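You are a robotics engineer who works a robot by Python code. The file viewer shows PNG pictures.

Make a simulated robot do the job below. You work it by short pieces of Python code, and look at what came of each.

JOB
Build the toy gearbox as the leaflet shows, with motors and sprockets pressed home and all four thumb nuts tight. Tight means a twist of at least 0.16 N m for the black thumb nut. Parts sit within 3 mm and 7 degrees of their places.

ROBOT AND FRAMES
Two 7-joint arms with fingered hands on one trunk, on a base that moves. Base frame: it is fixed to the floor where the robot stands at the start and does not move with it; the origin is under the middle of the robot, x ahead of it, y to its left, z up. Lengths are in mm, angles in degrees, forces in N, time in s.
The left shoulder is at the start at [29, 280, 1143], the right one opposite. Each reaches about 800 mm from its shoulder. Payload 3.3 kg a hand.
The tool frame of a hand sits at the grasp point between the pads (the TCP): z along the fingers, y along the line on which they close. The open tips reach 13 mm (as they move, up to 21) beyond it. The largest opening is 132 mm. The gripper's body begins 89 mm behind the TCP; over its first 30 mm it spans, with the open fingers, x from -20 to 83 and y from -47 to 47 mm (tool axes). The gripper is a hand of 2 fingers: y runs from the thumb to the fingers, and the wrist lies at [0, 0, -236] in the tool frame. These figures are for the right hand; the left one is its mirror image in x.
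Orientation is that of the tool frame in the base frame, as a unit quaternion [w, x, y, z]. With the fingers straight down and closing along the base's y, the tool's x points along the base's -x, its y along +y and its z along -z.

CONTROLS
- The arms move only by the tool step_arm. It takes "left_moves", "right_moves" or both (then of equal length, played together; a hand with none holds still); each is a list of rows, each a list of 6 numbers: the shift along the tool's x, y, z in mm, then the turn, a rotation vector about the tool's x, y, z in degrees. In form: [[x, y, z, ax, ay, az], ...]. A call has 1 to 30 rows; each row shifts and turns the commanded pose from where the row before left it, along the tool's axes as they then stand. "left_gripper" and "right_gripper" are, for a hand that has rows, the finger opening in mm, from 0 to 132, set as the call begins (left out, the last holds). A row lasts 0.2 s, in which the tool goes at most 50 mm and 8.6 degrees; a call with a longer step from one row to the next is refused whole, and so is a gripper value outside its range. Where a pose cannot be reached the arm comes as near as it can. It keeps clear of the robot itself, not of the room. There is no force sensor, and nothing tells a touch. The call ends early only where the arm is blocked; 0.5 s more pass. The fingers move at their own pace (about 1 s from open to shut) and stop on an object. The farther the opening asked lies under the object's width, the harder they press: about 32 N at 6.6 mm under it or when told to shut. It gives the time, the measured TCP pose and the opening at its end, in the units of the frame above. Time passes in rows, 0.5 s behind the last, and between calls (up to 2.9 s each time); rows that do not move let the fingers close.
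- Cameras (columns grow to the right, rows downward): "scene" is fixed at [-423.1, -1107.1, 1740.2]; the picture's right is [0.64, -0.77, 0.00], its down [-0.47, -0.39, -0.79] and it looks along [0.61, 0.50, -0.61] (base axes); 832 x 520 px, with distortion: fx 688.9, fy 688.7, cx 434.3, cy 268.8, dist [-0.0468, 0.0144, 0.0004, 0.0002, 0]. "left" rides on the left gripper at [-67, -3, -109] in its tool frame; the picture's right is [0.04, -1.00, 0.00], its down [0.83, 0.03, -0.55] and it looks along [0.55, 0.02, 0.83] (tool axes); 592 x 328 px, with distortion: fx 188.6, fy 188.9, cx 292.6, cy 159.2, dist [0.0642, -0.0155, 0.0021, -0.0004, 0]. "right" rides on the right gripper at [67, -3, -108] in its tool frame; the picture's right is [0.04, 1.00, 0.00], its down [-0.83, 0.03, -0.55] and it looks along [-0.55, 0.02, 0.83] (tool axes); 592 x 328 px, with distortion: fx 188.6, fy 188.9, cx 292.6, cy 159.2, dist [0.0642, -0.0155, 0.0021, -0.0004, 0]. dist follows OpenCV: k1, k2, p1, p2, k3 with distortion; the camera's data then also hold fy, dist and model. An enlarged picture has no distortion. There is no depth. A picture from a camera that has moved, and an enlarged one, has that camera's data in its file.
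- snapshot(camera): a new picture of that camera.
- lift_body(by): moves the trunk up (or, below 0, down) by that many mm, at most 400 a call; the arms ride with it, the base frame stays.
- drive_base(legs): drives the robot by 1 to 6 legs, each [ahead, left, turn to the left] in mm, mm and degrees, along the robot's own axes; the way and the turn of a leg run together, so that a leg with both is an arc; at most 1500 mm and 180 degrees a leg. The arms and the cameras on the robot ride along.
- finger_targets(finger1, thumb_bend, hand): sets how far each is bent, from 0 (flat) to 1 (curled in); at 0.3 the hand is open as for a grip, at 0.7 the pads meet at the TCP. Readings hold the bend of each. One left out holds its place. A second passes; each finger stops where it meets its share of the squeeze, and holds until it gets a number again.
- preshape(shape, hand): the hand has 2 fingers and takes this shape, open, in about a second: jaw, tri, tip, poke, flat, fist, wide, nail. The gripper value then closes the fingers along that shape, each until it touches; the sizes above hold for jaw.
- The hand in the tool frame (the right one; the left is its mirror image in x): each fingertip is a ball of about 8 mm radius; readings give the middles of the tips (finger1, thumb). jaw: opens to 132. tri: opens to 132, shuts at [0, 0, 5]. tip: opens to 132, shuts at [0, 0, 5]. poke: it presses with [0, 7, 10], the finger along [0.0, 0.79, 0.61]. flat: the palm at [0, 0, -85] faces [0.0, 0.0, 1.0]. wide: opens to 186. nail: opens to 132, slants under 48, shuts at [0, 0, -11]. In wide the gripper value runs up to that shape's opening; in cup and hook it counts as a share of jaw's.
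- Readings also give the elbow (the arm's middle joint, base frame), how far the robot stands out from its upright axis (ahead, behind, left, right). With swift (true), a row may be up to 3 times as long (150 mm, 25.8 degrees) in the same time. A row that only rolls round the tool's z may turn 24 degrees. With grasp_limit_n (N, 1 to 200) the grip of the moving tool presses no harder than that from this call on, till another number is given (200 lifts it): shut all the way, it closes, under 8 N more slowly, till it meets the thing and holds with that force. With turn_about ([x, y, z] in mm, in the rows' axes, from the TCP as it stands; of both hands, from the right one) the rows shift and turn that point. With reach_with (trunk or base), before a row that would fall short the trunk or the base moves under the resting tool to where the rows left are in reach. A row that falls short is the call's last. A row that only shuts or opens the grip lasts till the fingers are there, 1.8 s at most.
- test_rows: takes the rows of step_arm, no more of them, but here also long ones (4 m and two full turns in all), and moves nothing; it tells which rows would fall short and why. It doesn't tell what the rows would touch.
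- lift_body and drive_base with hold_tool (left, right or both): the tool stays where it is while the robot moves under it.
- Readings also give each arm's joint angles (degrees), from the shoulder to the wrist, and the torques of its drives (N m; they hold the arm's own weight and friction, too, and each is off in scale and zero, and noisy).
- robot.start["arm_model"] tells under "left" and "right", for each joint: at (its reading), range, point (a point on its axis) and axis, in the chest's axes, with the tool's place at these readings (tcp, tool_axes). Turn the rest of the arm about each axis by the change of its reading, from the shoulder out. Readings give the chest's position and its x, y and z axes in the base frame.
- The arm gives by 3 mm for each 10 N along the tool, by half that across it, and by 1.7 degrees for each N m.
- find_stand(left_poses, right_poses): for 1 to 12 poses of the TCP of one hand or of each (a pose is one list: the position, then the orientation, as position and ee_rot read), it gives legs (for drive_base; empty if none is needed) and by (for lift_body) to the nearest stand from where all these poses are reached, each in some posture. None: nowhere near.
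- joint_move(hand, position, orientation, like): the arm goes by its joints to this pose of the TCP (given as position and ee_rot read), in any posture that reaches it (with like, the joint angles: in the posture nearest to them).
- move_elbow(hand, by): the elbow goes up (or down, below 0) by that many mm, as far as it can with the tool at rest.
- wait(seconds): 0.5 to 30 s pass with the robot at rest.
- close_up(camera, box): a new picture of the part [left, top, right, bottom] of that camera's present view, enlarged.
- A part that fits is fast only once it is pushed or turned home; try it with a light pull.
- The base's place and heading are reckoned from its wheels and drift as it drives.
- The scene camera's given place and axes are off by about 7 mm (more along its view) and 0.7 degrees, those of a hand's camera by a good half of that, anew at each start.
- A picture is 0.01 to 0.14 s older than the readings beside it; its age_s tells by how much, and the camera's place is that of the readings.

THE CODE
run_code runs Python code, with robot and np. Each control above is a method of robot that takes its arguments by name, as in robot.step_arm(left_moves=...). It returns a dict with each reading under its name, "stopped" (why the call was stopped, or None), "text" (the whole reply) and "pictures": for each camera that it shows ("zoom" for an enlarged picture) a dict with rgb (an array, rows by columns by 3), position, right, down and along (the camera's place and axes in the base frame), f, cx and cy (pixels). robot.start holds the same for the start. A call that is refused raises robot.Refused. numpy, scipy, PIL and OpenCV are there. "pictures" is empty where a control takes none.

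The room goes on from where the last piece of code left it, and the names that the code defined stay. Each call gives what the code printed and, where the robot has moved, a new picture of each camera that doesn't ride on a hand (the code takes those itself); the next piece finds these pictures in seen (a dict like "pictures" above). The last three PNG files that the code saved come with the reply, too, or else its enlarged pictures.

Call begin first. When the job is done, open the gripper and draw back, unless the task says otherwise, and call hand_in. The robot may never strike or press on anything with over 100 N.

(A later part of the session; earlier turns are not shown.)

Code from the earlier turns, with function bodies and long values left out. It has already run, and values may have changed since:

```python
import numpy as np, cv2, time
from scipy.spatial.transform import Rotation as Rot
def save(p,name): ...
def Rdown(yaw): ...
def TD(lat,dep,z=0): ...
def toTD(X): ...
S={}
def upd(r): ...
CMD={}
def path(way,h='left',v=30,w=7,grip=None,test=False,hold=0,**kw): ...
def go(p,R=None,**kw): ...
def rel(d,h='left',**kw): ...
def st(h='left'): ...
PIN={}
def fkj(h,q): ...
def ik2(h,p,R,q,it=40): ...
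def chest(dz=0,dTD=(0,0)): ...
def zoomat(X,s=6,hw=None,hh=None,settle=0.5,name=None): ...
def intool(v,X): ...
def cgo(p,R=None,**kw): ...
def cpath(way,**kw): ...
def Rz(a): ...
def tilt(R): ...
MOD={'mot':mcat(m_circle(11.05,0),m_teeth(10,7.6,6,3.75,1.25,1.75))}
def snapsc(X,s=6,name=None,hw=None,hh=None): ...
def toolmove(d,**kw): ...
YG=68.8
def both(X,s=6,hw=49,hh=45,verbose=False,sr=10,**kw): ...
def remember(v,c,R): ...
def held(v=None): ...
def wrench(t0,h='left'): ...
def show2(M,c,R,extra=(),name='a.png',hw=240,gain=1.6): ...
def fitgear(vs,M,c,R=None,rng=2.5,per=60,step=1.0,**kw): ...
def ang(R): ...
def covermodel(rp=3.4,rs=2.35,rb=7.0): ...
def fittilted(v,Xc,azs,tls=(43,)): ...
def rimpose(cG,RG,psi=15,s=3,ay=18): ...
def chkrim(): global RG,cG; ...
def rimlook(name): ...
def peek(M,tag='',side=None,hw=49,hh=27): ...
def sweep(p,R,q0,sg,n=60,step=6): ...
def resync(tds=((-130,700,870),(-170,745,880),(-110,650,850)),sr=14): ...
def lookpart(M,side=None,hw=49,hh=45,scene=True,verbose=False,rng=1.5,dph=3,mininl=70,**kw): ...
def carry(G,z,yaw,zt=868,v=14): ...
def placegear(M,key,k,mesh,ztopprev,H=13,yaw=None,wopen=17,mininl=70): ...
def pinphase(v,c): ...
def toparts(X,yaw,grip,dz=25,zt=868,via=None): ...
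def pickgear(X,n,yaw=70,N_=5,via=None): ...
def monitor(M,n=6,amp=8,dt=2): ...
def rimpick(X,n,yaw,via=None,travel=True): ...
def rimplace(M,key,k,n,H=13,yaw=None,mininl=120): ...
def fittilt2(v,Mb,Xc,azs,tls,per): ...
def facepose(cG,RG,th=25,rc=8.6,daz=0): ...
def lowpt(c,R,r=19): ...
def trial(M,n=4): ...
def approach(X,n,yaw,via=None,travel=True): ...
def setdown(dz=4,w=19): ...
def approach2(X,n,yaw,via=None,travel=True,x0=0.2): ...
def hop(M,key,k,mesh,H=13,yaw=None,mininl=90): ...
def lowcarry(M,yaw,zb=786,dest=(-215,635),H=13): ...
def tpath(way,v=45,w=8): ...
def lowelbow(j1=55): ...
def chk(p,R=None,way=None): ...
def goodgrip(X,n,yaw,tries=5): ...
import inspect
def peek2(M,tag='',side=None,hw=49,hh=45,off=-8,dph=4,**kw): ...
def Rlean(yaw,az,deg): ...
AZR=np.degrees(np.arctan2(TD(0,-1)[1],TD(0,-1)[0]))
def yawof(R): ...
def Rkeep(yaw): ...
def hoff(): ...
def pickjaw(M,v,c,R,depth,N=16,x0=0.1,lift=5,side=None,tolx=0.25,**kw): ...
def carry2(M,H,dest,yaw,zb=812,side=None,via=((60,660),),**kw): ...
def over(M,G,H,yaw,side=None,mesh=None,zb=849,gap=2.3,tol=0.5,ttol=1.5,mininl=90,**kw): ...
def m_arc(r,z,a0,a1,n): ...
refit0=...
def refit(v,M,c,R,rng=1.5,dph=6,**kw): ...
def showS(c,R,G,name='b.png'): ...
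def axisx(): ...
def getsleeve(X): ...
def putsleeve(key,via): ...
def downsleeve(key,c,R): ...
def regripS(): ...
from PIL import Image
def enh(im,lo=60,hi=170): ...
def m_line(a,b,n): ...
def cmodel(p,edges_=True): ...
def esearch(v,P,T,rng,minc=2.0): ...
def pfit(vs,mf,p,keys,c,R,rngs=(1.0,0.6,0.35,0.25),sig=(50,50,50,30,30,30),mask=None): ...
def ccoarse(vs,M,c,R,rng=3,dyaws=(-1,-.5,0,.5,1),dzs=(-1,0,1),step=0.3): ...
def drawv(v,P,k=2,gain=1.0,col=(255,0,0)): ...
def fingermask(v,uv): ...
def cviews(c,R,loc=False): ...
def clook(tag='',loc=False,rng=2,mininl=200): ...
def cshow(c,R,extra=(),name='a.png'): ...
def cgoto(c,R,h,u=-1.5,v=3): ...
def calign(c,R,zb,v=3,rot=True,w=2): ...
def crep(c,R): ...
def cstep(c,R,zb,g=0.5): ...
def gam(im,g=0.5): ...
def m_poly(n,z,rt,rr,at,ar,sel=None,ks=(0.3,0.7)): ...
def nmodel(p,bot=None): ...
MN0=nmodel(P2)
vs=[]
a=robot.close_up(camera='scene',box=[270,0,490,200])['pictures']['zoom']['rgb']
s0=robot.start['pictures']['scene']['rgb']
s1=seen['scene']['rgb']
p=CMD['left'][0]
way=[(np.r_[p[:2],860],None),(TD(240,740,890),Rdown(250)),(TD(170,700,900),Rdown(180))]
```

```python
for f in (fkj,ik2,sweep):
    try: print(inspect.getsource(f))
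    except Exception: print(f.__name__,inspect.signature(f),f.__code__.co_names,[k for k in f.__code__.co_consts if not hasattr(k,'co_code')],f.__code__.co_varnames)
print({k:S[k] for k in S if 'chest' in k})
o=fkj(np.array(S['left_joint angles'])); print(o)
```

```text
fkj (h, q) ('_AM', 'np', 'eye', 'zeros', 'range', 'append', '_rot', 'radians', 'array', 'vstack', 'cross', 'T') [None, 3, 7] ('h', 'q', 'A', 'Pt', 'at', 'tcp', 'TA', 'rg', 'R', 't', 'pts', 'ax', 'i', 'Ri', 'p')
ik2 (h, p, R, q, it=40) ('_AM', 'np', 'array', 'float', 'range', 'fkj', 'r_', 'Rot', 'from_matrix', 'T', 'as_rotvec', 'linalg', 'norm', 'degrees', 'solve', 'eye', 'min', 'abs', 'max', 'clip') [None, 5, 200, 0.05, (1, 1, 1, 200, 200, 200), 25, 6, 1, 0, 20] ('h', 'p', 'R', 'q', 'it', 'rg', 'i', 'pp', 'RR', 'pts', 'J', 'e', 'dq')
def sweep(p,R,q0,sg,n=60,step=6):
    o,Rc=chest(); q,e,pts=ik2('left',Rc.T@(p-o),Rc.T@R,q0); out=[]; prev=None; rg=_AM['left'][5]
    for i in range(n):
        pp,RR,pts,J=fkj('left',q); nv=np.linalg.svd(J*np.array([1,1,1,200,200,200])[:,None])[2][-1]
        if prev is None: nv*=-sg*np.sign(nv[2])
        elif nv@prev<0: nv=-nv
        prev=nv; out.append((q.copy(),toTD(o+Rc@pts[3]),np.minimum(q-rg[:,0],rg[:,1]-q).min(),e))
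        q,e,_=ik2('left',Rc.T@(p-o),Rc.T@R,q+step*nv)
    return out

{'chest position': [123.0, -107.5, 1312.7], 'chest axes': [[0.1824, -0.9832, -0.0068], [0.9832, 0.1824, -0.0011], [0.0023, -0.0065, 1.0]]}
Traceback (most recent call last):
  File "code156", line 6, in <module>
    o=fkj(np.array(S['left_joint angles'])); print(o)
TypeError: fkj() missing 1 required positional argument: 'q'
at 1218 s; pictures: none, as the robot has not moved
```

```python
o,Rc=chest(); q0=np.array(S['left_joint angles'])
def simj(ptd,R,like):
    q1,e,_=ik2('left',Rc.T@(ptd-o),Rc.T@R,np.array(like,float)); print('q1',q1,e)
    for t in np.linspace(0,1,9):
        pp,RR,pts,J=fkj('left',q0+(q1-q0)*t); print('%.2f'%t,toTD(o+Rc@pp),'wrist',toTD(o+Rc@pts[5]),'elbow',toTD(o+Rc@pts[3]),'z',(Rc@RR)[:,2])
simj(TD(170,700,900),Rdown(180),[12,97,-81,102,-17,-11,80])
simj(TD(0,680,920),Rdown(130),[30,74,-60,103,-53,-22,40])
```

```text
q1 [ 12.92 111.29 -80.26 111.93 -21.76   0.31  83.1 ] 0.00034465509040960236
0.00 [173.68 697.87 899.72] wrist [ 174.4   698.01 1136.09] elbow [ 308.19  554.32 1237.64] z [-0. -0. -1.]
0.12 [ 96.68 680.87 871.47] wrist [ 117.35  695.34 1106.49] elbow [ 279.85  586.97 1226.13] z [-0.09 -0.06 -0.99]
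0.25 [ 43.82 662.01 856.39] wrist [  73.8   687.95 1089.41] elbow [ 251.76  615.49 1227.34] z [-0.15 -0.08 -0.99]
0.38 [ 17.25 648.75 848.96] wrist [  47.95  681.32 1081.06] elbow [ 227.21  638.73 1240.06] z [-0.17 -0.08 -0.98]
0.50 [ 15.21 646.19 846.84] wrist [  40.83  679.67 1079.42] elbow [ 208.84  655.61 1262.36] z [-0.17 -0.05 -0.98]
0.62 [ 33.85 655.29 850.34] wrist [  51.55  684.36 1084.26] elbow [ 198.52  665.1  1291.73] z [-0.14 -0.03 -0.99]
0.75 [ 68.81 672.4  860.76] wrist [  78.29  693.18 1096.03] elbow [ 197.31  666.23 1325.21] z [-0.1  -0.01 -1.  ]
0.88 [115.76 690.24 878.15] wrist [ 118.76  700.72 1114.27] elbow [ 205.42  658.15 1359.44] z [-0.05  0.   -1.  ]
1.00 [169.99 699.99 899.97] wrist [ 169.87  699.86 1136.34] elbow [ 222.13  640.33 1390.78] z [ 0.  0. -1.]
q1 [ 34.56  87.97 -56.08 118.06 -71.47 -11.65  57.14] 0.007734682049145213
0.00 [173.68 697.87 899.72] wrist [ 174.4   698.01 1136.09] elbow [ 308.19  554.32 1237.64] z [-0. -0. -1.]
0.12 [101.85 679.35 879.53] wrist [ 120.99  693.91 1114.68] elbow [ 282.34  578.55 1215.47] z [-0.09 -0.06 -0.99]
0.25 [ 43.56 663.2  873.22] wrist [  72.74  687.9  1106.48] elbow [ 254.74  602.23 1204.86] z [-0.14 -0.08 -0.99]
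0.38 [  1.52 651.77 875.38] wrist [  33.62  681.45 1107.68] elbow [ 228.52  623.97 1205.07] z [-0.16 -0.09 -0.98]
0.50 [-24.14 646.94 882.01] wrist [   5.58  676.24 1114.67] elbow [ 206.35  642.53 1214.49] z [-0.16 -0.08 -0.98]
0.62 [-34.86 649.3  890.79] wrist [ -10.98  673.54 1124.71] elbow [ 190.27  656.96 1230.83] z [-0.13 -0.06 -0.99]
0.75 [-32.77 657.72 900.61] wrist [ -16.63  673.8  1135.88] elbow [ 181.57  666.6  1251.34] z [-0.09 -0.04 -1.  ]
0.88 [-20.26 669.3  910.72] wrist [ -12.47  676.41 1146.86] elbow [ 180.75  671.07 1273.05] z [-0.04 -0.02 -1.  ]
1.00 [ -0.   679.98 919.98] wrist [  -0.04  679.81 1156.35] elbow [ 187.49  670.37 1292.92] z [ 0. -0. -1.]
at 1218 s; pictures: none, as the robot has not moved
```

```python
def quat(R): q=Rot.from_matrix(R).as_quat(); return [float(q[3]),float(q[0]),float(q[1]),float(q[2])]
pt_=TD(0,680,920); R_=Rdown(130)
r=robot.joint_move(hand='left',position=[float(x) for x in pt_],orientation=quat(R_),like=[30,88,-56,118,-66,-12,55]); upd(r); print(r['stopped']); CMD['left']=(pt_,R_); st()
cgo(TD(-100,730,890),Rdown(YG)); lowelbow(); resync(((-100,700,885),(-150,745,890),(-110,650,870))); st(); save(S['cv'][0],'a.png')
```

```text
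None
left p [ 640.  -229.6  919.4] TD [  0.77 679.94 919.4 ] yaw 130.0 err [ 0.2   0.74 -0.6  -0.11  0.3   0.05] w 39.7 q [16.7, 88.9, -39.3, 118.7, -70.0, -11.6, 56.6] chz 1314.4 t 1220.8
left p [ 653.8 -340.5  890.1] TD [-98.9  730.49 890.1 ] yaw 68.8 err [ 0.83  0.87  0.1  -0.06  0.09  0.01] w 39.7 q [48.5, 65.6, -58.7, 88.3, -81.5, -15.7, -14.8] chz 1316.1 t 1223.9
loc n=471 [-0.11 -0.69  0.35  0.02 -0.03  0.03] med 0.11 tp-cmd [-0.42 -0.58  0.92]
loc n=391 [-0.09 -0.39  0.81  0.01  0.01 -0.04] med 0.11 tp-cmd [-0.83 -0.74  0.99]
loc n=409 [ 0.66  0.07 -0.23  0.04 -0.04  0.  ] med 0.10 tp-cmd [-0.71 -1.41  0.99]
resync [-1.08 -0.31  0.97] [0.02 0.06 0.02]
left p [ 573.2 -324.9  871.3] TD [-111.53  649.37  871.3 ] yaw 68.9 err [-0.46 -0.31  0.33  0.05 -0.15  0.09] w 39.7 q [57.5, 64.2, -80.3, 105.8, -73.9, -18.7, 6.0] chz 1314.6 t 1228.6
at 1229 s; pictures: scene, a.png
```

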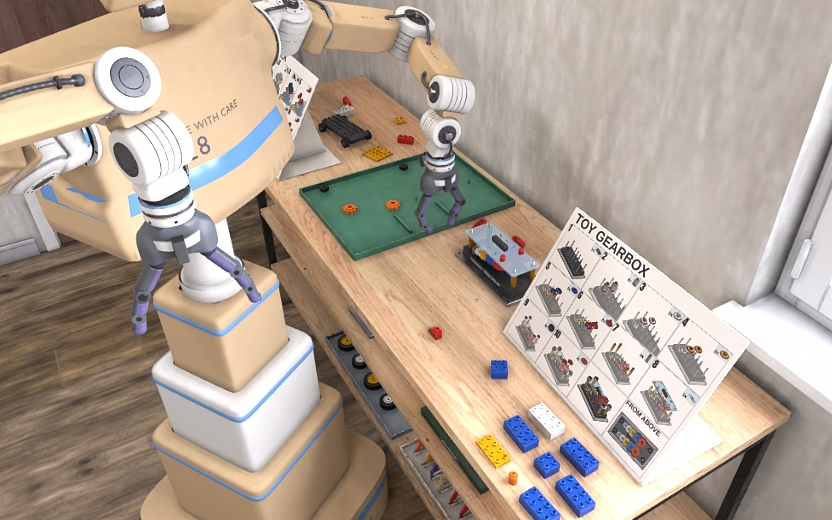

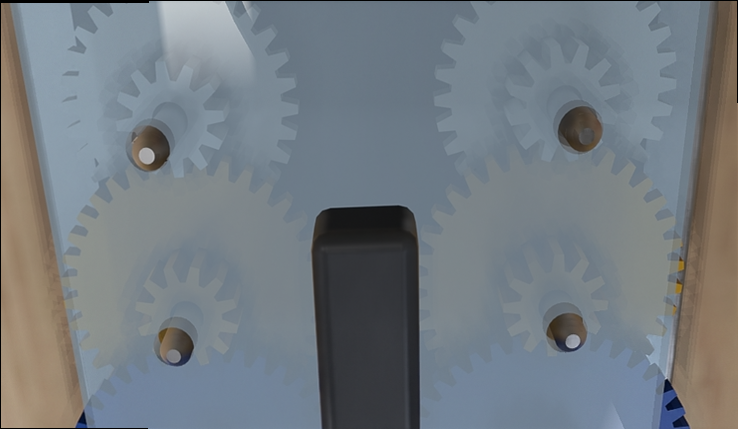

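```python
MN=MN0; MOD['nut']=MN; HN=14.0
def getnut(td,yaw=YG,lean=0,N=16):
    X=TD(*td,779.3); RR=Rlean(yaw,AZR,lean)
    rel([0,0,max(0,885-CMD['left'][0][2])],v=12); cgo(TD(-100,730,888),Rdown(YG)); lowelbow()
    way=[(TD(60,720,875),Rdown(YG)),(np.r_[X[:2],840],RR),(X+[0,0,16],RR)]
    t=tpath(way); print(t); assert t.startswith('every'); cpath(way,grip=38); st()
    v=zoomat(X+[0,0,-3],6,49,45); c,R,i=fitgear([v],MN,X,rng=4.5,per=360/14,step=1.5); print(toTD(c),tilt(R),i); assert i['inl']>115 and abs(c[2]-779.3)<2.2
    c,R,ok=pickjaw(MN,v,c,R,4.8,N=N,off=-3,x0=0.2,tolx=0.35); print(ok); return ok
ok=getnut((302.4,786))
```

```text
left p [ 653.1 -339.8  887.1] TD [-98.48 729.59 887.1 ] yaw 69.0 err [ 0.13  1.57 -0.9  -0.   -0.    0.17] w 39.7 q [46.9, 65.0, -56.6, 87.4, -81.8, -16.6, -15.6] chz 1315.0 t 1231.4
every row is in reach
left p [843.6  17.7 793.6] TD [302.41 787.73 793.6 ] yaw 68.8 err [ 1.63 -0.57 -1.7  -0.16  0.03  0.01] w 38.8 q [2.4, 81.2, -99.1, 49.0, 8.3, 31.9, -25.9] chz 1315.4 t 1235.4
[302.68 785.36 779.39] [-0.09  0.07] {'n': 145, 'inl': 143, 'med': 0.01}
want [ 0.2 -0.2 -0.1]
down [-0.07 -0.36  0.02] tilt [-0.22  0.08] 146 w 38.8 [[0.4, 27.6, 4.6], [-0.4, -27.3, 3.4]] t 1237.9
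closed [-0.02 -1.33 -1.  ] tilt [0.08 0.64] 133 w 22.2 [[0.0, 16.5, 4.4], [-0.2, -19.5, 3.8]] t 1240.3
lifted [-0.   -1.32 -0.95] tilt [0.27 0.45] 135 w 22.2 [[0.0, 16.5, 4.4], [-0.2, -19.5, 3.8]] t 1241.7
tested [-0.01 -1.31 -0.95] tilt [0.29 0.63] 135 w 22.2 [[0.0, 16.5, 4.4], [-0.2, -19.5, 3.8]] t 1244.1
True
at 1244 s; pictures: scene, c.png
```

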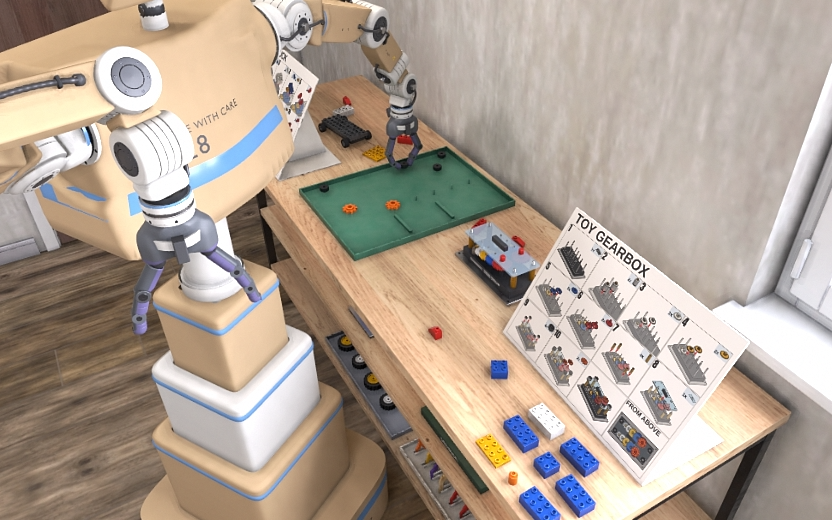

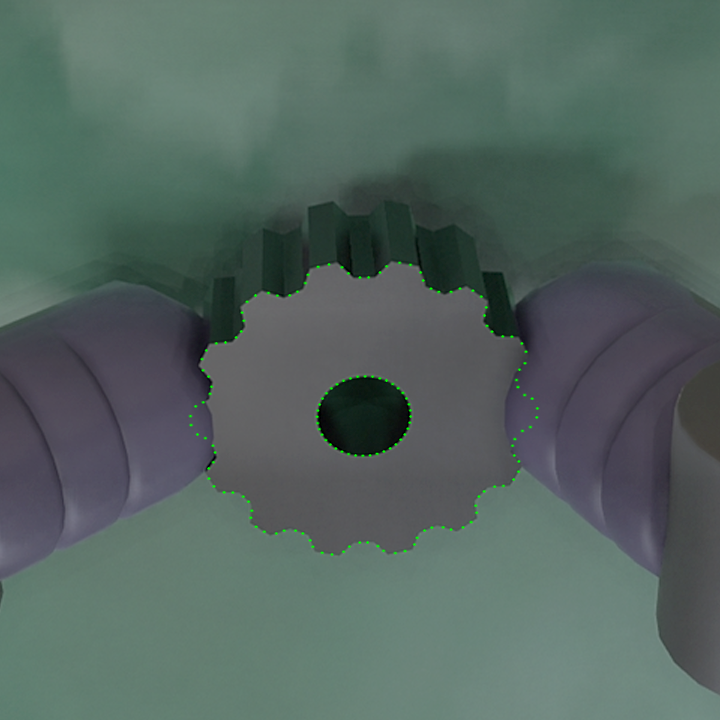

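```python
ok=carry2(MN,HN,(-60,670),140,zb=795,via=((120,720),),off=-3); print(ok); assert ok
def t7(n=2):
    o=[S['left_joint torques'][6]]
    for k in range(n-1): upd(robot.wait(seconds=0.5)); o.append(S['left_joint torques'][6])
    return o
for yaw in (120,100,120,140):
    go(CMD['left'][0],Rkeep(yaw),w=7); print(yaw,t7(),S['left_joint angles'][6])
G=PIN['PF0']
c,R=over(MN,G,HN,140,zb=853,gap=2.0,tol=0.6,ttol=0.8,mininl=90)
```

```text
carried [ 0.05 -0.46 -0.69] tilt [-1.77 -0.53] 132 w 22.1 [[-0.2, 16.3, 5.3], [0.0, -18.5, 2.6]] t 1249.5
left p [ 611.5 -284.   808.3] TD [-60.07 671.55 808.3 ] yaw 139.9 err [ 1.43 -0.59  0.25  0.08  0.22 -0.13] w 22.1 q [40.9, 68.1, -75.9, 97.1, -58.7, -20.2, 60.2] chz 1313.5 t 1249.5
True
120 [0.1, 0.14] 40.4
100 [0.1, 0.16] 20.7
120 [0.11, 0.1] 40.6
140 [0.1, 0.1] 60.0
{'n': 137, 'inl': 131, 'med': 0.011} in tool [ 0.07 -1.1  -0.71] tp-cmd [ 0.05  0.36 -0.56] w 21.8
part-goal lat 0.79 dep 0.71 z 10.95 tilt [-0.64 -0.47]
{'n': 136, 'inl': 129, 'med': 0.011} in tool [ 0.07 -1.1  -0.72] tp-cmd [-0.35  0.73 -0.45] w 22.3
part-goal lat -0.39 dep 0.35 z 2.12 tilt [-0.    0.06]
at 1260 s; pictures: scene, c.png, b.png
```

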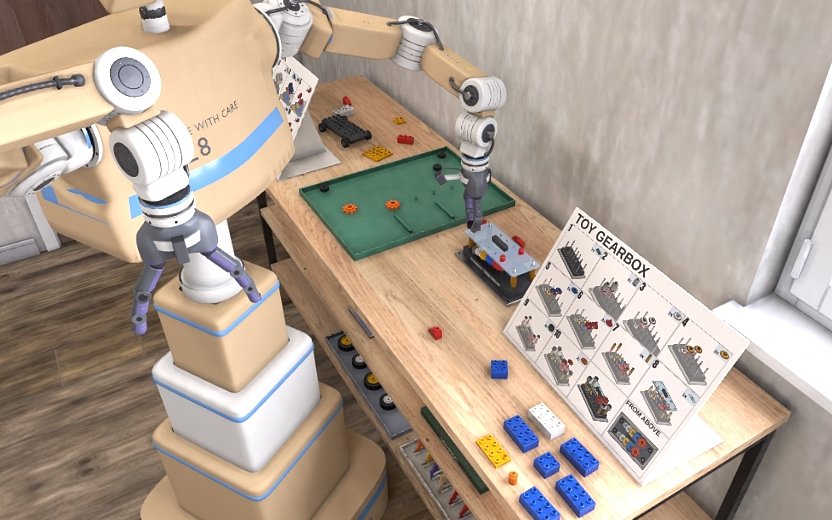

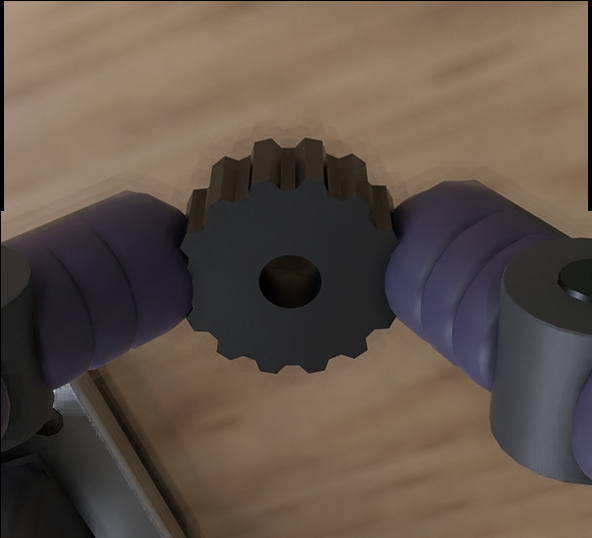

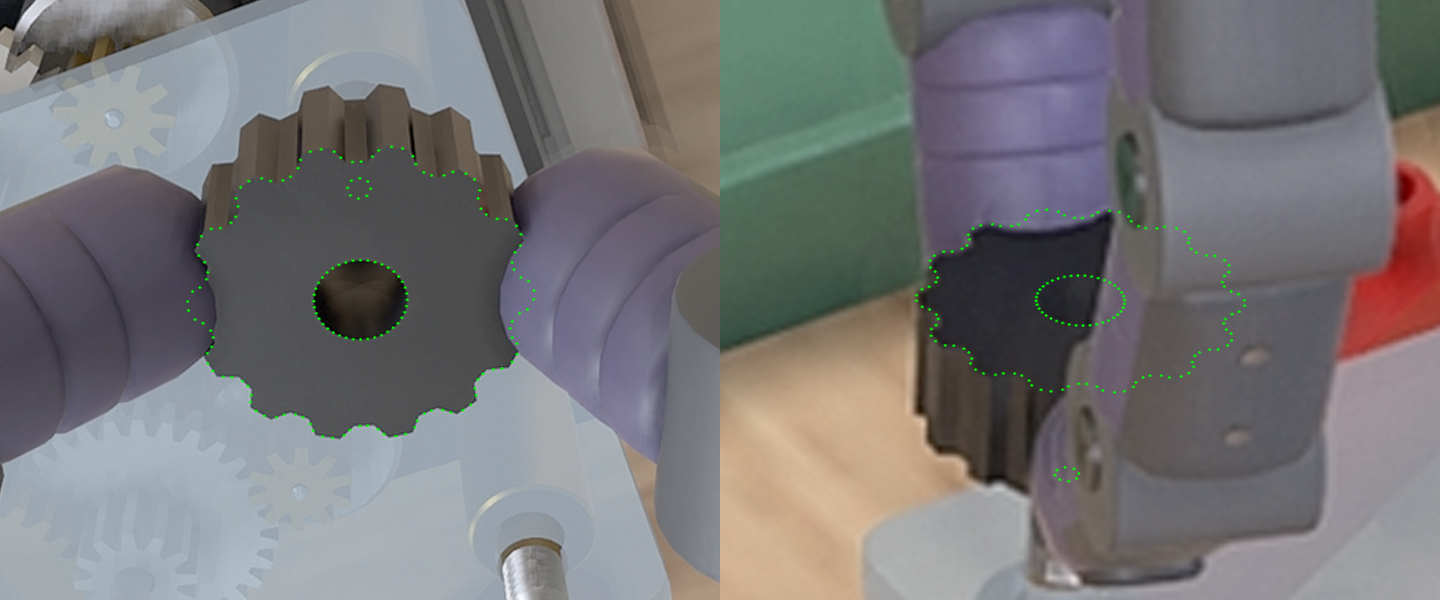

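```python
T7Z=0.115
def nlook(tag=''):
    w,z=both(held()[0],6,49,40); c0,R0=held(z); c,R,i=refit0(z,MN,c0,R0,2.0,13)
    S['tp']=z['tp']; S['wz']=(w,z,None); ph=ang(z['tR'].T@R@np.diag([1,1,1.]))
    if i['inl']>80: remember(z,c,R)
    print(tag,'top %.2f'%c[2],'xy',toTD(c-G)[:2],'tilt',tilt(R),'ph %.1f'%((ang(R)-yawof(z['tR']))%(360/14)),'abs %.1f'%(ang(R)%(360/14)),'intool',intool(z,c),'tp-cmd',toTD(z['tp']-CMD['left'][0]),'t7 %.2f'%(S['left_joint torques'][6]-T7Z),'w',S['left_grip_width'],i['inl'])
    return c,R,i
def nshow(c,R,name='a.png'):
    S['wz']=(S['wz'][0],S['wz'][1],snapsc(c)); show2(MN,c,R,name=name,gain=2)
tq0=list(S['left_joint torques'])
for k in range(5):
    off=G[:2]-(c+R@[0,0,-HN])[:2]
    rel(np.r_[off*0.5,-1.5],v=1.5); c,R,i=nlook('dn%d'%k); print('    ',wrench(tq0))
    if c[2]-(CMD['left'][0][2]+0.7-0.45)>1.3: break
nshow(c,R)
```

```text
dn0 top 856.16 xy [-0.12  0.2 ] tilt [-0.02  0.06] ph 12.7 abs 24.1 intool [ 0.09 -1.1  -0.68] tp-cmd [-0.26  0.72 -0.38] t7 0.00 w 22.3 128
     [ 0.13 -0.23  0.56]
dn1 top 854.12 xy [-0.1   0.17] tilt [0.   0.07] ph 12.7 abs 24.1 intool [ 0.08 -1.1  -0.69] tp-cmd [-0.3   0.79 -0.93] t7 -0.01 w 22.3 129
     [-0.01 -0.32  0.57]
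dn2 top 853.06 xy [-0.13  0.14] tilt [-0.47  0.  ] ph 12.7 abs 24.1 intool [ 0.07 -0.98 -0.64] tp-cmd [-0.28  0.89 -0.45] t7 0.00 w 21.6 129
     [ 0.04 -0.13  0.63]
dn3 top 850.87 xy [-0.08  0.08] tilt [-0.06  0.04] ph 12.8 abs 24.1 intool [ 0.07 -1.19 -0.45] tp-cmd [-0.43  0.83 -0.93] t7 -0.01 w 21.7 128
     [ 1.12  0.36 -0.52]
dn4 top 850.92 xy [-0.1   0.09] tilt [-0.12  0.03] ph 12.8 abs 24.1 intool [ 0.22 -1.07 -0.82] tp-cmd [-0.32  0.77  0.24] t7 0.00 w 21.7 131
     [-0.57  0.89  1.83]
at 1266 s; pictures: scene, a.png
```

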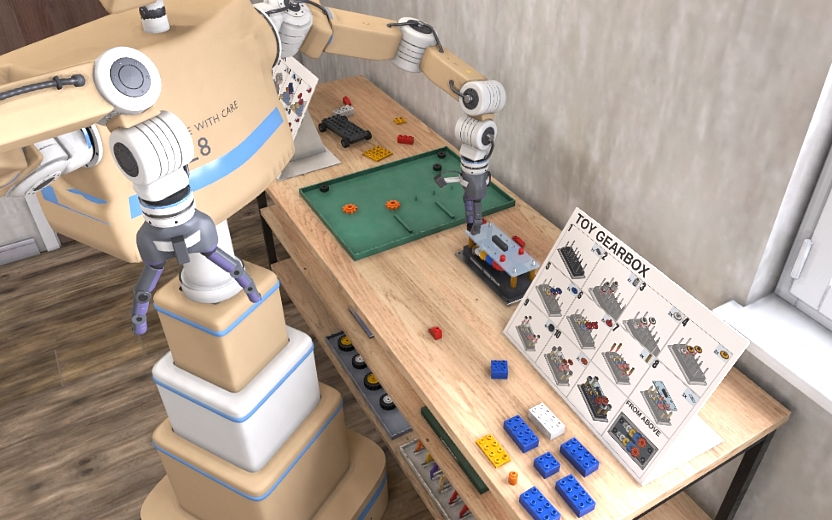

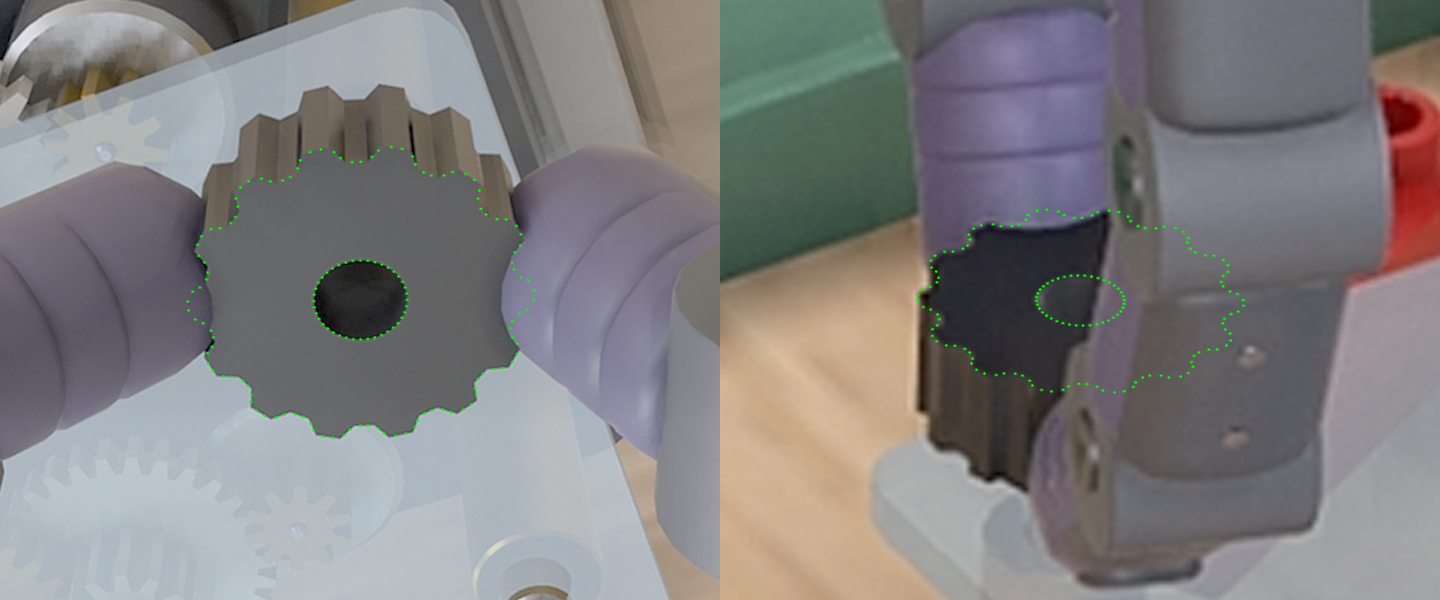

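```python
def turn(deg,dz=0,w=7,**kw):
    p,R=CMD['left']; piv=p+R@S['held'][0]; n=int(np.ceil(abs(deg)/21-1e-6)); way=[]
    for k in range(1,n+1):
        Q=Rz(deg*k/n); way.append((piv+Q@(p-piv)+[0,0,dz*k/n],Q@R))
    path(way,w=w+0.01,**kw)
rel([0,0,-0.7],v=1)
for k in range(4):
    turn(-45,-0.15); c,R,i=nlook('turn%d'%k); print('   ',S['left_joint angles'],wrench(tq0))
    if abs(S['left_joint torques'][6]-T7Z)>0.12: break
nshow(c,R)
```

```text
turn0 top 850.94 xy [-0.09  0.05] tilt [-0.13 -0.01] ph 13.7 abs 5.6 intool [ 0.24 -1.17 -1.1 ] tp-cmd [-0.33  0.63  0.83] t7 0.01 w 22.1 136
    [58.4, 59.5, -78.5, 80.0, -70.7, -11.6, 11.0] [-0.5   1.94  3.61]
turn1 top 850.84 xy [-0.09  0.06] tilt [-0.25 -0.06] ph 13.9 abs 12.7 intool [ 0.   -1.05 -1.14] tp-cmd [-0.59  0.66  0.83] t7 0.00 w 21.7 125
    [63.6, 59.2, -87.3, 80.3, -67.9, -9.2, -31.3] [ 2.26 -0.36  5.59]
turn2 top 850.59 xy [-0.23 -0.07] tilt [-0.11 -0.09] ph 14.1 abs 19.3 intool [ 0.09 -1.   -1.11] tp-cmd [-0.74  0.62  0.76] t7 0.00 w 21.7 128
    [67.2, 58.9, -93.3, 81.0, -65.9, -8.0, -74.6] [ 2.92 -0.94  6.04]
turn3 top 850.44 xy [-0.15 -0.14] tilt [-0.06 -0.07] ph 14.3 abs 25.6 intool [ 0.24 -1.   -1.08] tp-cmd [-0.71  0.71  0.8 ] t7 -0.01 w 21.7 125
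    [70.8, 58.9, -99.5, 82.6, -63.2, -7.3, -117.6] [ 4.22 -1.5   7.24]
at 1277 s; pictures: scene, a.png
```

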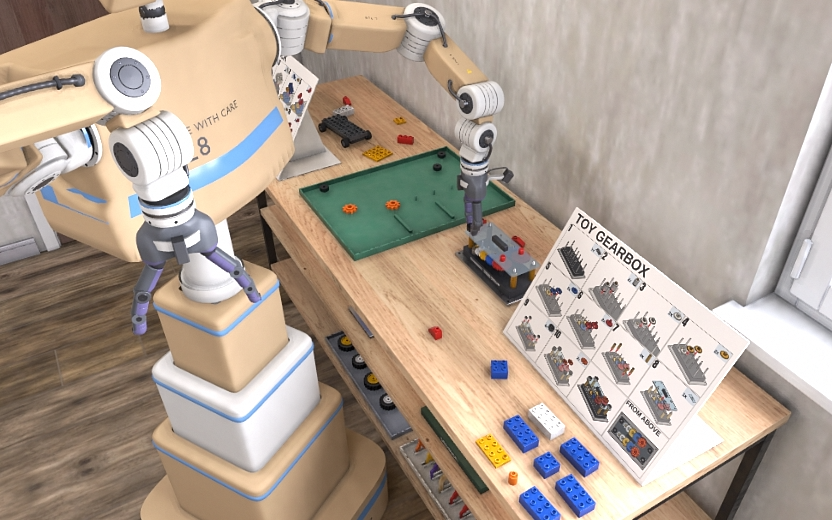

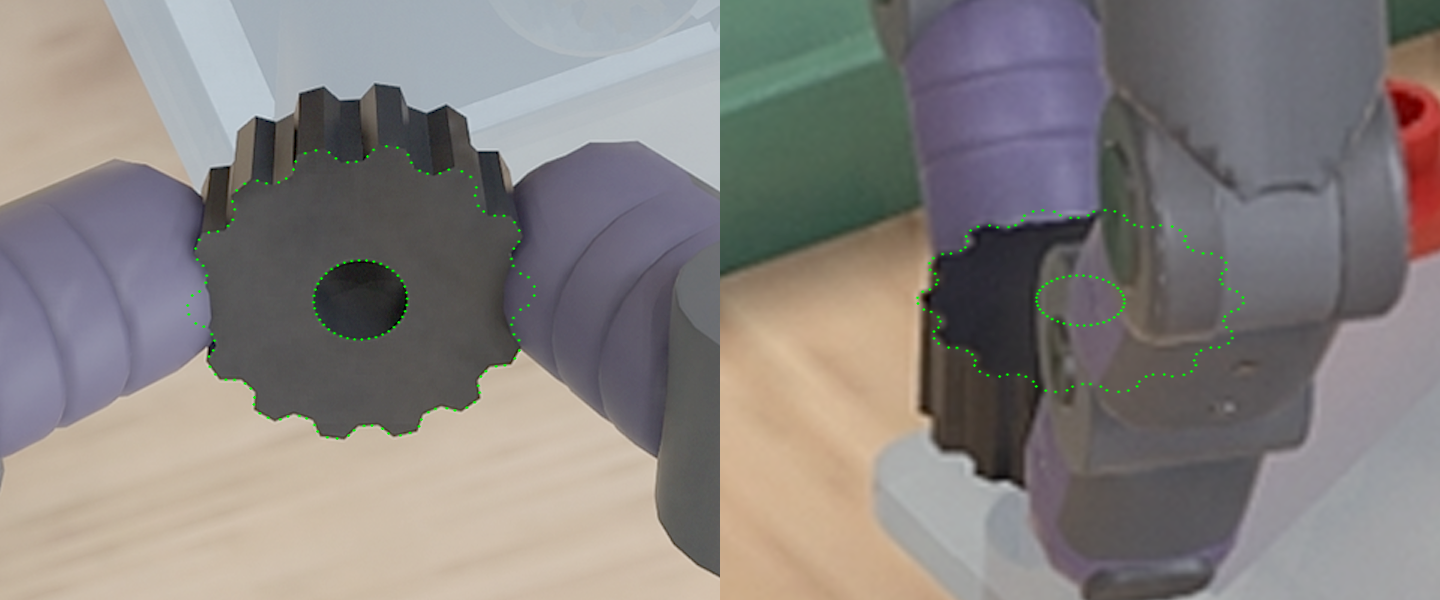

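```python
def rollto(yaw,p=None,w=20):
    p0,R=CMD['left']; y0=S['yawu']; n=int(np.ceil(abs(yaw-y0)/60+1e-9)); way=[(p0,Rz((yaw-y0)*k/n)@R) for k in range(1,n+1)]
    path(way,w=w); S['yawu']=yaw
def regrip(yaw0,ctop,N=16,lift=13):
    toolmove([0,0,0],grip=36); 
    if lift: rel([0,0,lift],v=7)
    rollto(yaw0)
    off=S['off']; tgt=np.r_[G[:2],ctop]-Rdown(yaw0)@np.array([0.1,-0.3,0.1])
    go(tgt-off,Rdown(yaw0),v=6)
    S['held']=(np.array([0.1,-0.3,0.1]),Rdown(yaw0).T@S['Rn'])
    for k in range(4):
        c,R,i=nlook(' open'); assert i['inl']>80
        d=S['held'][0]-[0.1,-0.3,0.1]; S['off']=S['tp']-CMD['left'][0]
        if abs(d[0])<0.5 and abs(d[1])<0.8 and abs(d[2])<0.7: break
        toolmove(d,v=2); S['held']=(np.array([0.1,-0.3,0.1]),S['held'][1])
    toolmove([0,0,0],grip=0,grasp_limit_n=N); upd(robot.wait(seconds=0.5))
    return c,R
def stroke(steps,pre=0,stop=0.10):
    if pre: rel([0,0,-pre],v=1)
    for d in steps:
        turn(-d,-d/360); S['yawu']-=d; t=S['left_joint torques'][6]-T7Z
        if abs(t)>stop: break
    c,R,i=nlook('  yaw %d'%S['yawu']); S['Rn']=R; return c,R,t
S['yawu']=-40; S['off']=TD(-0.3,0.7,-0.5); S['Rn']=R
for k in range(4):
    c,R=regrip(140,c[2],lift=0 if k else 13); c,R,t=stroke([63,63,54],pre=0.8); st()
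    if abs(t)>0.1 or c[2]<848.2: break
nshow(c,R)
```

```text
open top 850.49 xy [-0.08  0.09] tilt [-0.08  0.13] ph 14.3 abs 25.7 intool [ 0.81 -0.54  0.27] tp-cmd [-0.36  0.04 -0.28] t7 -0.01 w 34.8 136
 open top 850.35 xy [-0.04  0.09] tilt [-0.02  0.09] ph 14.3 abs 25.7 intool [-0.55 -0.74  0.73] tp-cmd [-0.95  0.49  0.22] t7 -0.01 w 34.8 136
 open top 850.40 xy [-0.07  0.12] tilt [-0.1   0.02] ph 14.3 abs 0.0 intool [ 0.12 -0.43  0.06] tp-cmd [-1.09  0.46  0.22] t7 0.00 w 34.8 136
  yaw -40 top 850.17 xy [-0.18 -0.04] tilt [ 0.04 -0.29] ph 15.5 abs 0.8 intool [-0.04  0.14 -0.95] tp-cmd [-1.68 -0.04  0.29] t7 -0.01 w 19.3 122
left p [ 637.1 -368.2  848.5] TD [-130.62  724.16  848.5 ] yaw -40.3 err [-1.23 -1.5  -0.43  0.18 -0.19 -0.35] w 19.3 q [71.4, 59.4, -100.8, 83.0, -61.9, -6.5, -117.9] chz 1314.1 t 1294.3
 open top 849.96 xy [-0.03  0.07] tilt [-0.08  0.1 ] ph 15.2 abs 0.8 intool [0.97 0.18 0.53] tp-cmd [-0.37 -0.12  0.44] t7 0.00 w 36.7 138
 open top 849.85 xy [-0.1   0.11] tilt [-0.06  0.  ] ph 15.2 abs 0.8 intool [ 0.14 -0.75  0.57] tp-cmd [-0.85 -0.28  0.79] t7 -0.01 w 36.7 138
  yaw -40 top 849.59 xy [-0.22 -0.1 ] tilt [-0.05 -0.16] ph 16.1 abs 1.5 intool [ 0.2  -0.48  0.11] tp-cmd [-1.25 -0.53  1.38] t7 -0.03 w 20.0 117
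left p [ 637.8 -365.9  849.9] TD [-128.22  724.04  849.9 ] yaw -40.2 err [-1.35  1.07  1.58  0.01  0.36 -0.24] w 20.0 q [71.4, 59.6, -100.7, 82.8, -61.7, -5.9, -118.2] chz 1313.0 t 1309.9
 open top 849.56 xy [-0.1   0.06] tilt [-0.15  0.16] ph 16.2 abs 1.6 intool [ 0.48  0.53 -0.31] tp-cmd [-0.04 -0.29  0.36] t7 -0.01 w 36.5 139
 open top 849.38 xy [-0.01  0.08] tilt [-0.02  0.03] ph 16.2 abs 1.6 intool [-0.03 -0.46  0.54] tp-cmd [-0.14 -0.21  0.62] t7 -0.01 w 36.5 137
  yaw -40 top 849.09 xy [-0.26 -0.06] tilt [-0.04 -0.23] ph 16.7 abs 2.2 intool [-0.33 -0.77 -0.14] tp-cmd [-0.01 -0.52  0.95] t7 -0.03 w 19.8 120
left p [ 635.9 -367.7  848.8] TD [-130.56  722.86  848.8 ] yaw -40.1 err [-2.64 -0.08  0.8   0.15  0.07 -0.13] w 19.8 q [73.0, 59.5, -103.2, 83.5, -61.0, -5.7, -117.1] chz 1313.4 t 1324.8
 open top 848.88 xy [-0.03  0.11] tilt [-0.05 -0.01] ph 16.8 abs 2.2 intool [1.17 0.26 1.25] tp-cmd [ 0.72 -0.9   1.56] t7 0.00 w 36.5 138
 open top 848.94 xy [0.07 0.11] tilt [-0.03  0.06] ph 16.8 abs 2.3 intool [ 0.04 -0.94 -0.45] tp-cmd [ 0.2  -1.08  1.07] t7 -0.01 w 36.5 138
  yaw -40 top 848.55 xy [-0.2  -0.15] tilt [-0.04 -0.17] ph 17.2 abs 2.7 intool [ 0.16 -0.42 -0.84] tp-cmd [-0.6  -1.4   1.59] t7 -0.03 w 20.1 122
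left p [ 637.6 -366.2  848.1] TD [-128.57  723.95  848.1 ] yaw -40.1 err [-2.05  1.66  1.97  0.11 -0.04 -0.13] w 20.1 q [71.3, 59.2, -101.0, 82.6, -61.6, -6.4, -117.9] chz 1314.8 t 1340.0
at 1340 s; pictures: scene, a.png
```

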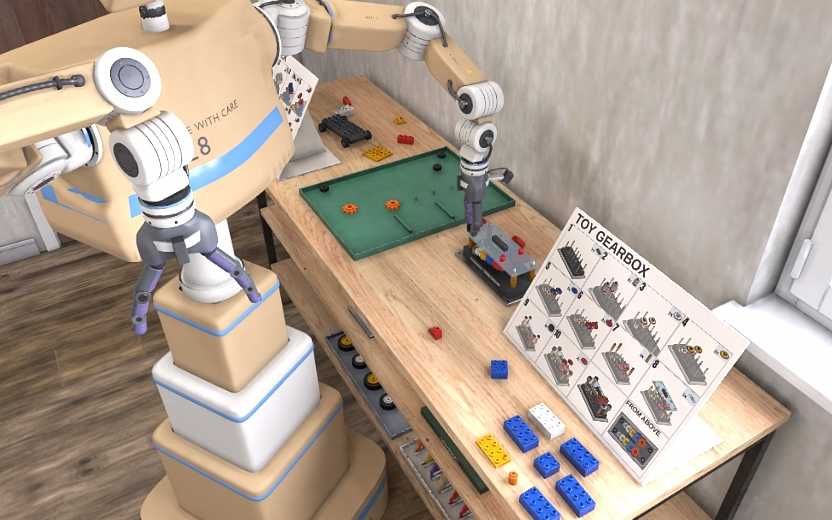

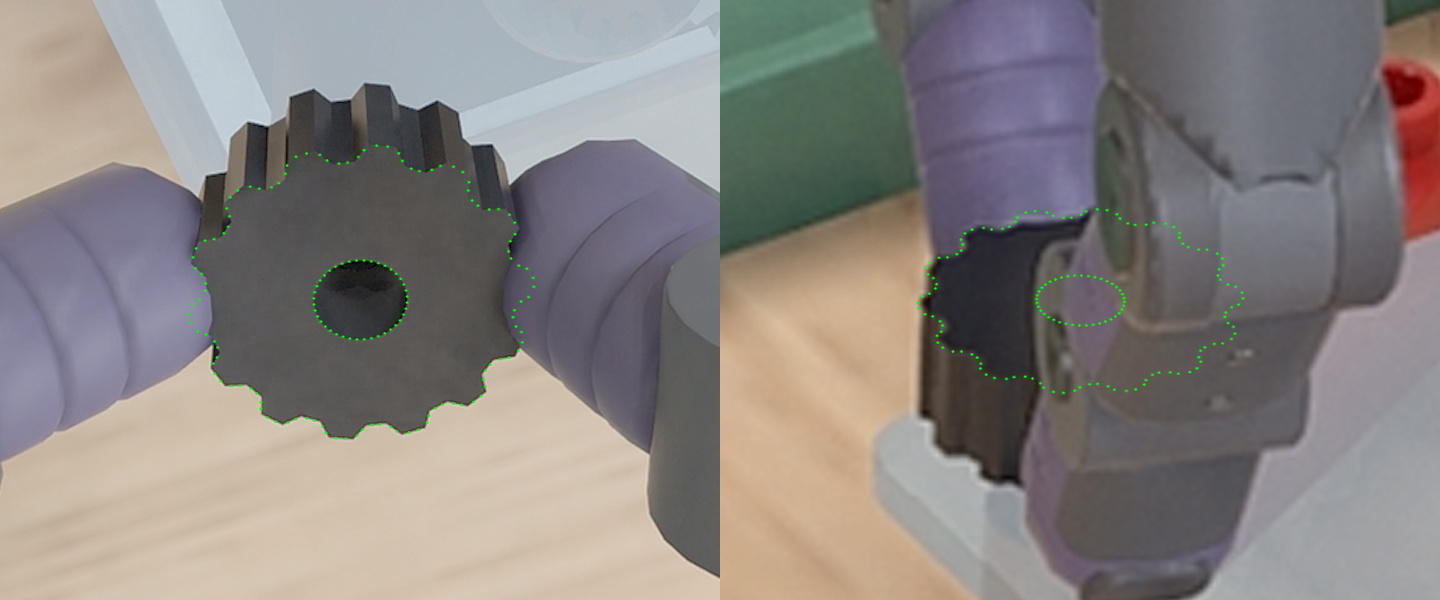

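```python
def stroke(steps,pre=0,stop=0.10):
    if pre: rel([0,0,-pre],v=1)
    ts=[]
    for d in steps:
        turn(-d,-d/360); S['yawu']-=d; t=S['left_joint torques'][6]-T7Z; ts.append(round(t,2))
        if abs(t)>stop: break
    print('  torques',ts); c,R,i=nlook('  yaw %d'%S['yawu']); S['Rn']=R; return c,R,t
for k in range(4):
    c,R=regrip(140,c[2],lift=0); c,R,t=stroke([20]*9,pre=0.4,stop=0.08)
    if abs(t)>0.08: break
nshow(c,R)
```

```text
open top 848.39 xy [-0.06  0.09] tilt [-0.02  0.05] ph 17.2 abs 2.7 intool [-0.1  -0.19  1.52] tp-cmd [ 0.17 -0.77  2.33] t7 -0.01 w 37.0 139
 open top 848.37 xy [-0.05  0.13] tilt [-0.01 -0.01] ph 17.2 abs 2.7 intool [ 0.61 -0.   -0.13] tp-cmd [ 0.64 -1.1   2.09] t7 -0.01 w 37.0 138
 open top 848.44 xy [-0.09  0.08] tilt [-0.09  0.07] ph 17.2 abs 2.7 intool [0.23 0.01 0.15] tp-cmd [ 0.93 -1.17  2.21] t7 0.00 w 37.0 140
  torques [-0.04, 0.0, -0.03, -0.01, -0.01, -0.03, 0.03, -0.04, -0.04]
  yaw -40 top 848.09 xy [-0.18 -0.11] tilt [ 0.02 -0.24] ph 17.5 abs 3.1 intool [0.02 0.14 0.19] tp-cmd [ 0.8 -1.6  2.8] t7 0.03 w 20.2 120
 open top 847.94 xy [-0.05  0.11] tilt [-0.01  0.07] ph 17.6 abs 3.1 intool [ 0.09 -0.2   0.45] tp-cmd [ 0.98 -1.01  2.41] t7 0.00 w 37.0 138
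  torques [0.01, -0.04, 0.03, -0.06, -0.01, 0.01, -0.06, 0.0, -0.04]
  yaw -40 top 847.61 xy [-0.2  -0.14] tilt [-0.05 -0.24] ph 17.7 abs 3.4 intool [ 0.24 -0.32  0.1 ] tp-cmd [ 0.89 -1.09  2.62] t7 -0.01 w 19.2 116
 open top 847.40 xy [-0.01  0.12] tilt [0.01 0.06] ph 18.1 abs 3.5 intool [ 0.33 -0.79  1.91] tp-cmd [ 0.59 -1.29  4.01] t7 -0.01 w 35.1 139
 open top 847.47 xy [0.01 0.03] tilt [-0.04  0.1 ] ph 18.1 abs 3.5 intool [-0.24 -0.81 -0.34] tp-cmd [ 0.02 -1.22  3.64] t7 0.00 w 35.3 138
  torques [-0.04, -0.03, -0.03, -0.04, -0.04, -0.04, -0.04, -0.04, -0.1]
  yaw -40 top 847.13 xy [-0.23 -0.13] tilt [-0.04 -0.15] ph 19.7 abs 4.8 intool [-0.02 -0.36 -0.57] tp-cmd [-0.73 -1.32  3.97] t7 -0.09 w 19.6 122
at 1393 s; pictures: scene, a.png
```

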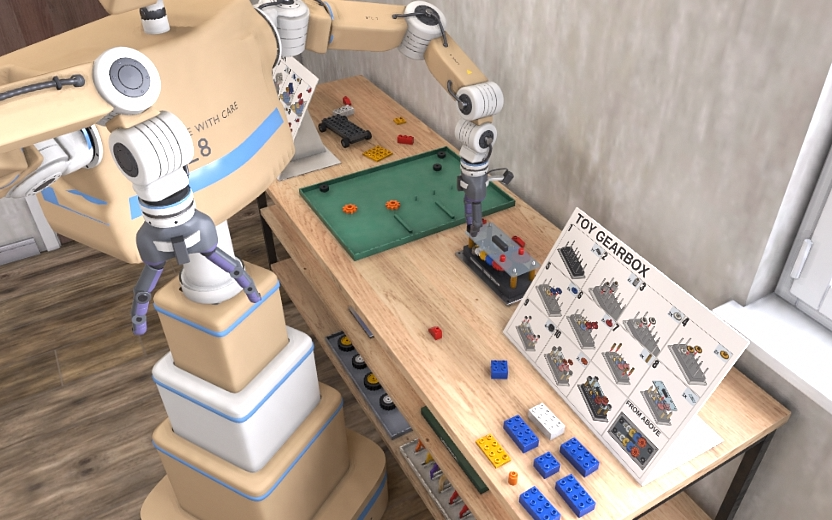

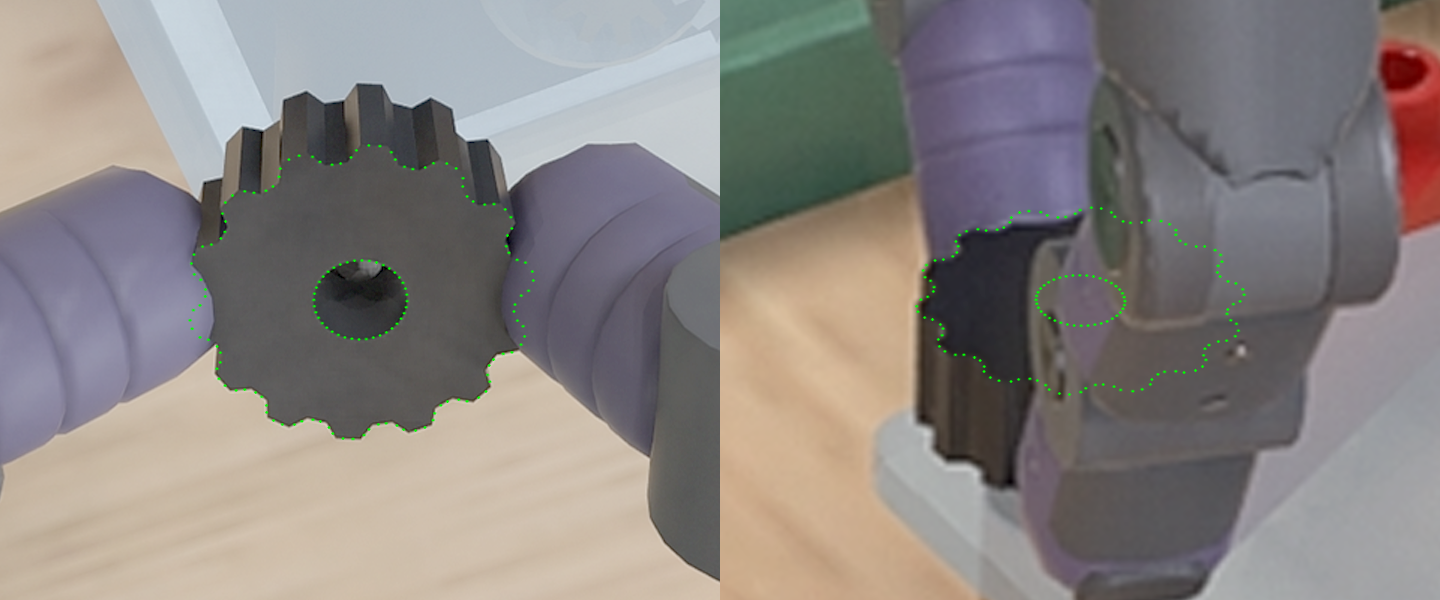

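```python
def tighten(target=0.27,step=6,nmax=20):
    prev=None; tot=0
    for k in range(nmax):
        turn(-step,0,w=3); S['yawu']-=step; t=-(np.mean(t7(2))-T7Z)
        c,R,i=nlook('  yaw %d T=%.3f'%(S['yawu'],t)); S['Rn']=R
        if t>target: break
        a=ang(R)
        if prev is not None and abs((a-prev+180/14)%(360/14)-180/14)<0.15*step and k>2: print('nut stands, fingers slip'); break
        prev=a
    return c,R,t
c,R=regrip(120,c[2],N=20,lift=0); c,R,i=nlook('closed'); c,R,t=tighten()
nshow(c,R)
```

```text
open top 847.15 xy [0.01 0.01] tilt [-0.13  0.12] ph 14.2 abs 5.1 intool [0.74 0.78 0.01] tp-cmd [ 1.27 -1.    3.57] t7 -0.01 w 37.9 133
 open top 847.24 xy [ 0.1 -0. ] tilt [-0.21  0.22] ph 14.3 abs 5.1 intool [ 0.05 -1.14  0.24] tp-cmd [ 0.68 -1.53  3.8 ] t7 -0.01 w 37.9 130
 open top 847.06 xy [0.04 0.04] tilt [-0.06  0.11] ph 14.2 abs 5.1 intool [-0.02  0.07  0.75] tp-cmd [ 0.82 -1.15  4.27] t7 0.00 w 37.9 135
closed top 847.02 xy [-0.06  0.1 ] tilt [-0.1   0.02] ph 14.2 abs 5.2 intool [-0.09 -0.03  0.1 ] tp-cmd [ 0.61 -1.1   3.57] t7 -0.01 w 22.1 119
  yaw 114 T=0.060 top 847.06 xy [0.03 0.05] tilt [-0.07  0.06] ph 15.6 abs 0.7 intool [-0.19  0.02  0.09] tp-cmd [ 0.66 -1.05  3.61] t7 -0.07 w 22.1 124
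  yaw 108 T=0.090 top 847.06 xy [-0.02  0.11] tilt [0.03 0.15] ph 15.9 abs 20.9 intool [-0.19  0.03  0.11] tp-cmd [ 0.61 -0.98  3.63] t7 -0.08 w 22.1 125
  yaw 102 T=0.100 top 847.04 xy [0.01 0.07] tilt [-0.02 -0.01] ph 16.2 abs 15.1 intool [-0.14  0.02  0.14] tp-cmd [ 0.68 -1.06  3.64] t7 -0.09 w 22.1 124
  yaw 96 T=0.060 top 847.04 xy [-0.06  0.08] tilt [-0.04  0.02] ph 16.5 abs 9.7 intool [-0.14  0.04  0.13] tp-cmd [ 0.61 -1.02  3.63] t7 -0.10 w 22.1 126
  yaw 90 T=0.110 top 847.09 xy [-0.03  0.08] tilt [-0.14  0.02] ph 16.7 abs 3.9 intool [-0.16  0.05  0.08] tp-cmd [ 0.63 -1.    3.62] t7 -0.10 w 22.1 125
  yaw 84 T=0.100 top 847.15 xy [-0.03  0.04] tilt [-0.19  0.05] ph 17.0 abs 23.9 intool [-0.21  0.09  0.03] tp-cmd [ 0.59 -1.    3.63] t7 -0.12 w 22.1 125
  yaw 78 T=0.125 top 847.05 xy [-0.07  0.05] tilt [-0.09 -0.02] ph 17.5 abs 18.2 intool [-0.13  0.07  0.12] tp-cmd [ 0.63 -1.02  3.63] t7 -0.12 w 22.1 126
  yaw 72 T=0.150 top 847.17 xy [0.02 0.06] tilt [-0.23  0.03] ph 18.0 abs 12.7 intool [-0.23  0.1   0.01] tp-cmd [ 0.62 -0.98  3.64] t7 -0.14 w 22.1 123
  yaw 66 T=0.175 top 847.17 xy [0.01 0.06] tilt [-0.25 -0.04] ph 18.9 abs 7.6 intool [-0.16  0.07  0.04] tp-cmd [ 0.68 -1.    3.67] t7 -0.15 w 22.1 122
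  yaw 60 T=0.155 top 847.10 xy [-0.03  0.08] tilt [-0.14 -0.12] ph 22.9 abs 5.7 intool [-0.79  0.14  0.17] tp-cmd [ 0.   -1.03  3.73] t7 -0.15 w 22.1 124
  yaw 54 T=0.110 top 847.14 xy [0.01 0.08] tilt [-0.34 -0.08] ph 2.7 abs 5.2 intool [-0.2   0.08  0.22] tp-cmd [ 0.64 -0.92  3.81] t7 -0.15 w 22.1 121
nut stands, fingers slip
at 1421 s; pictures: scene, a.png
```

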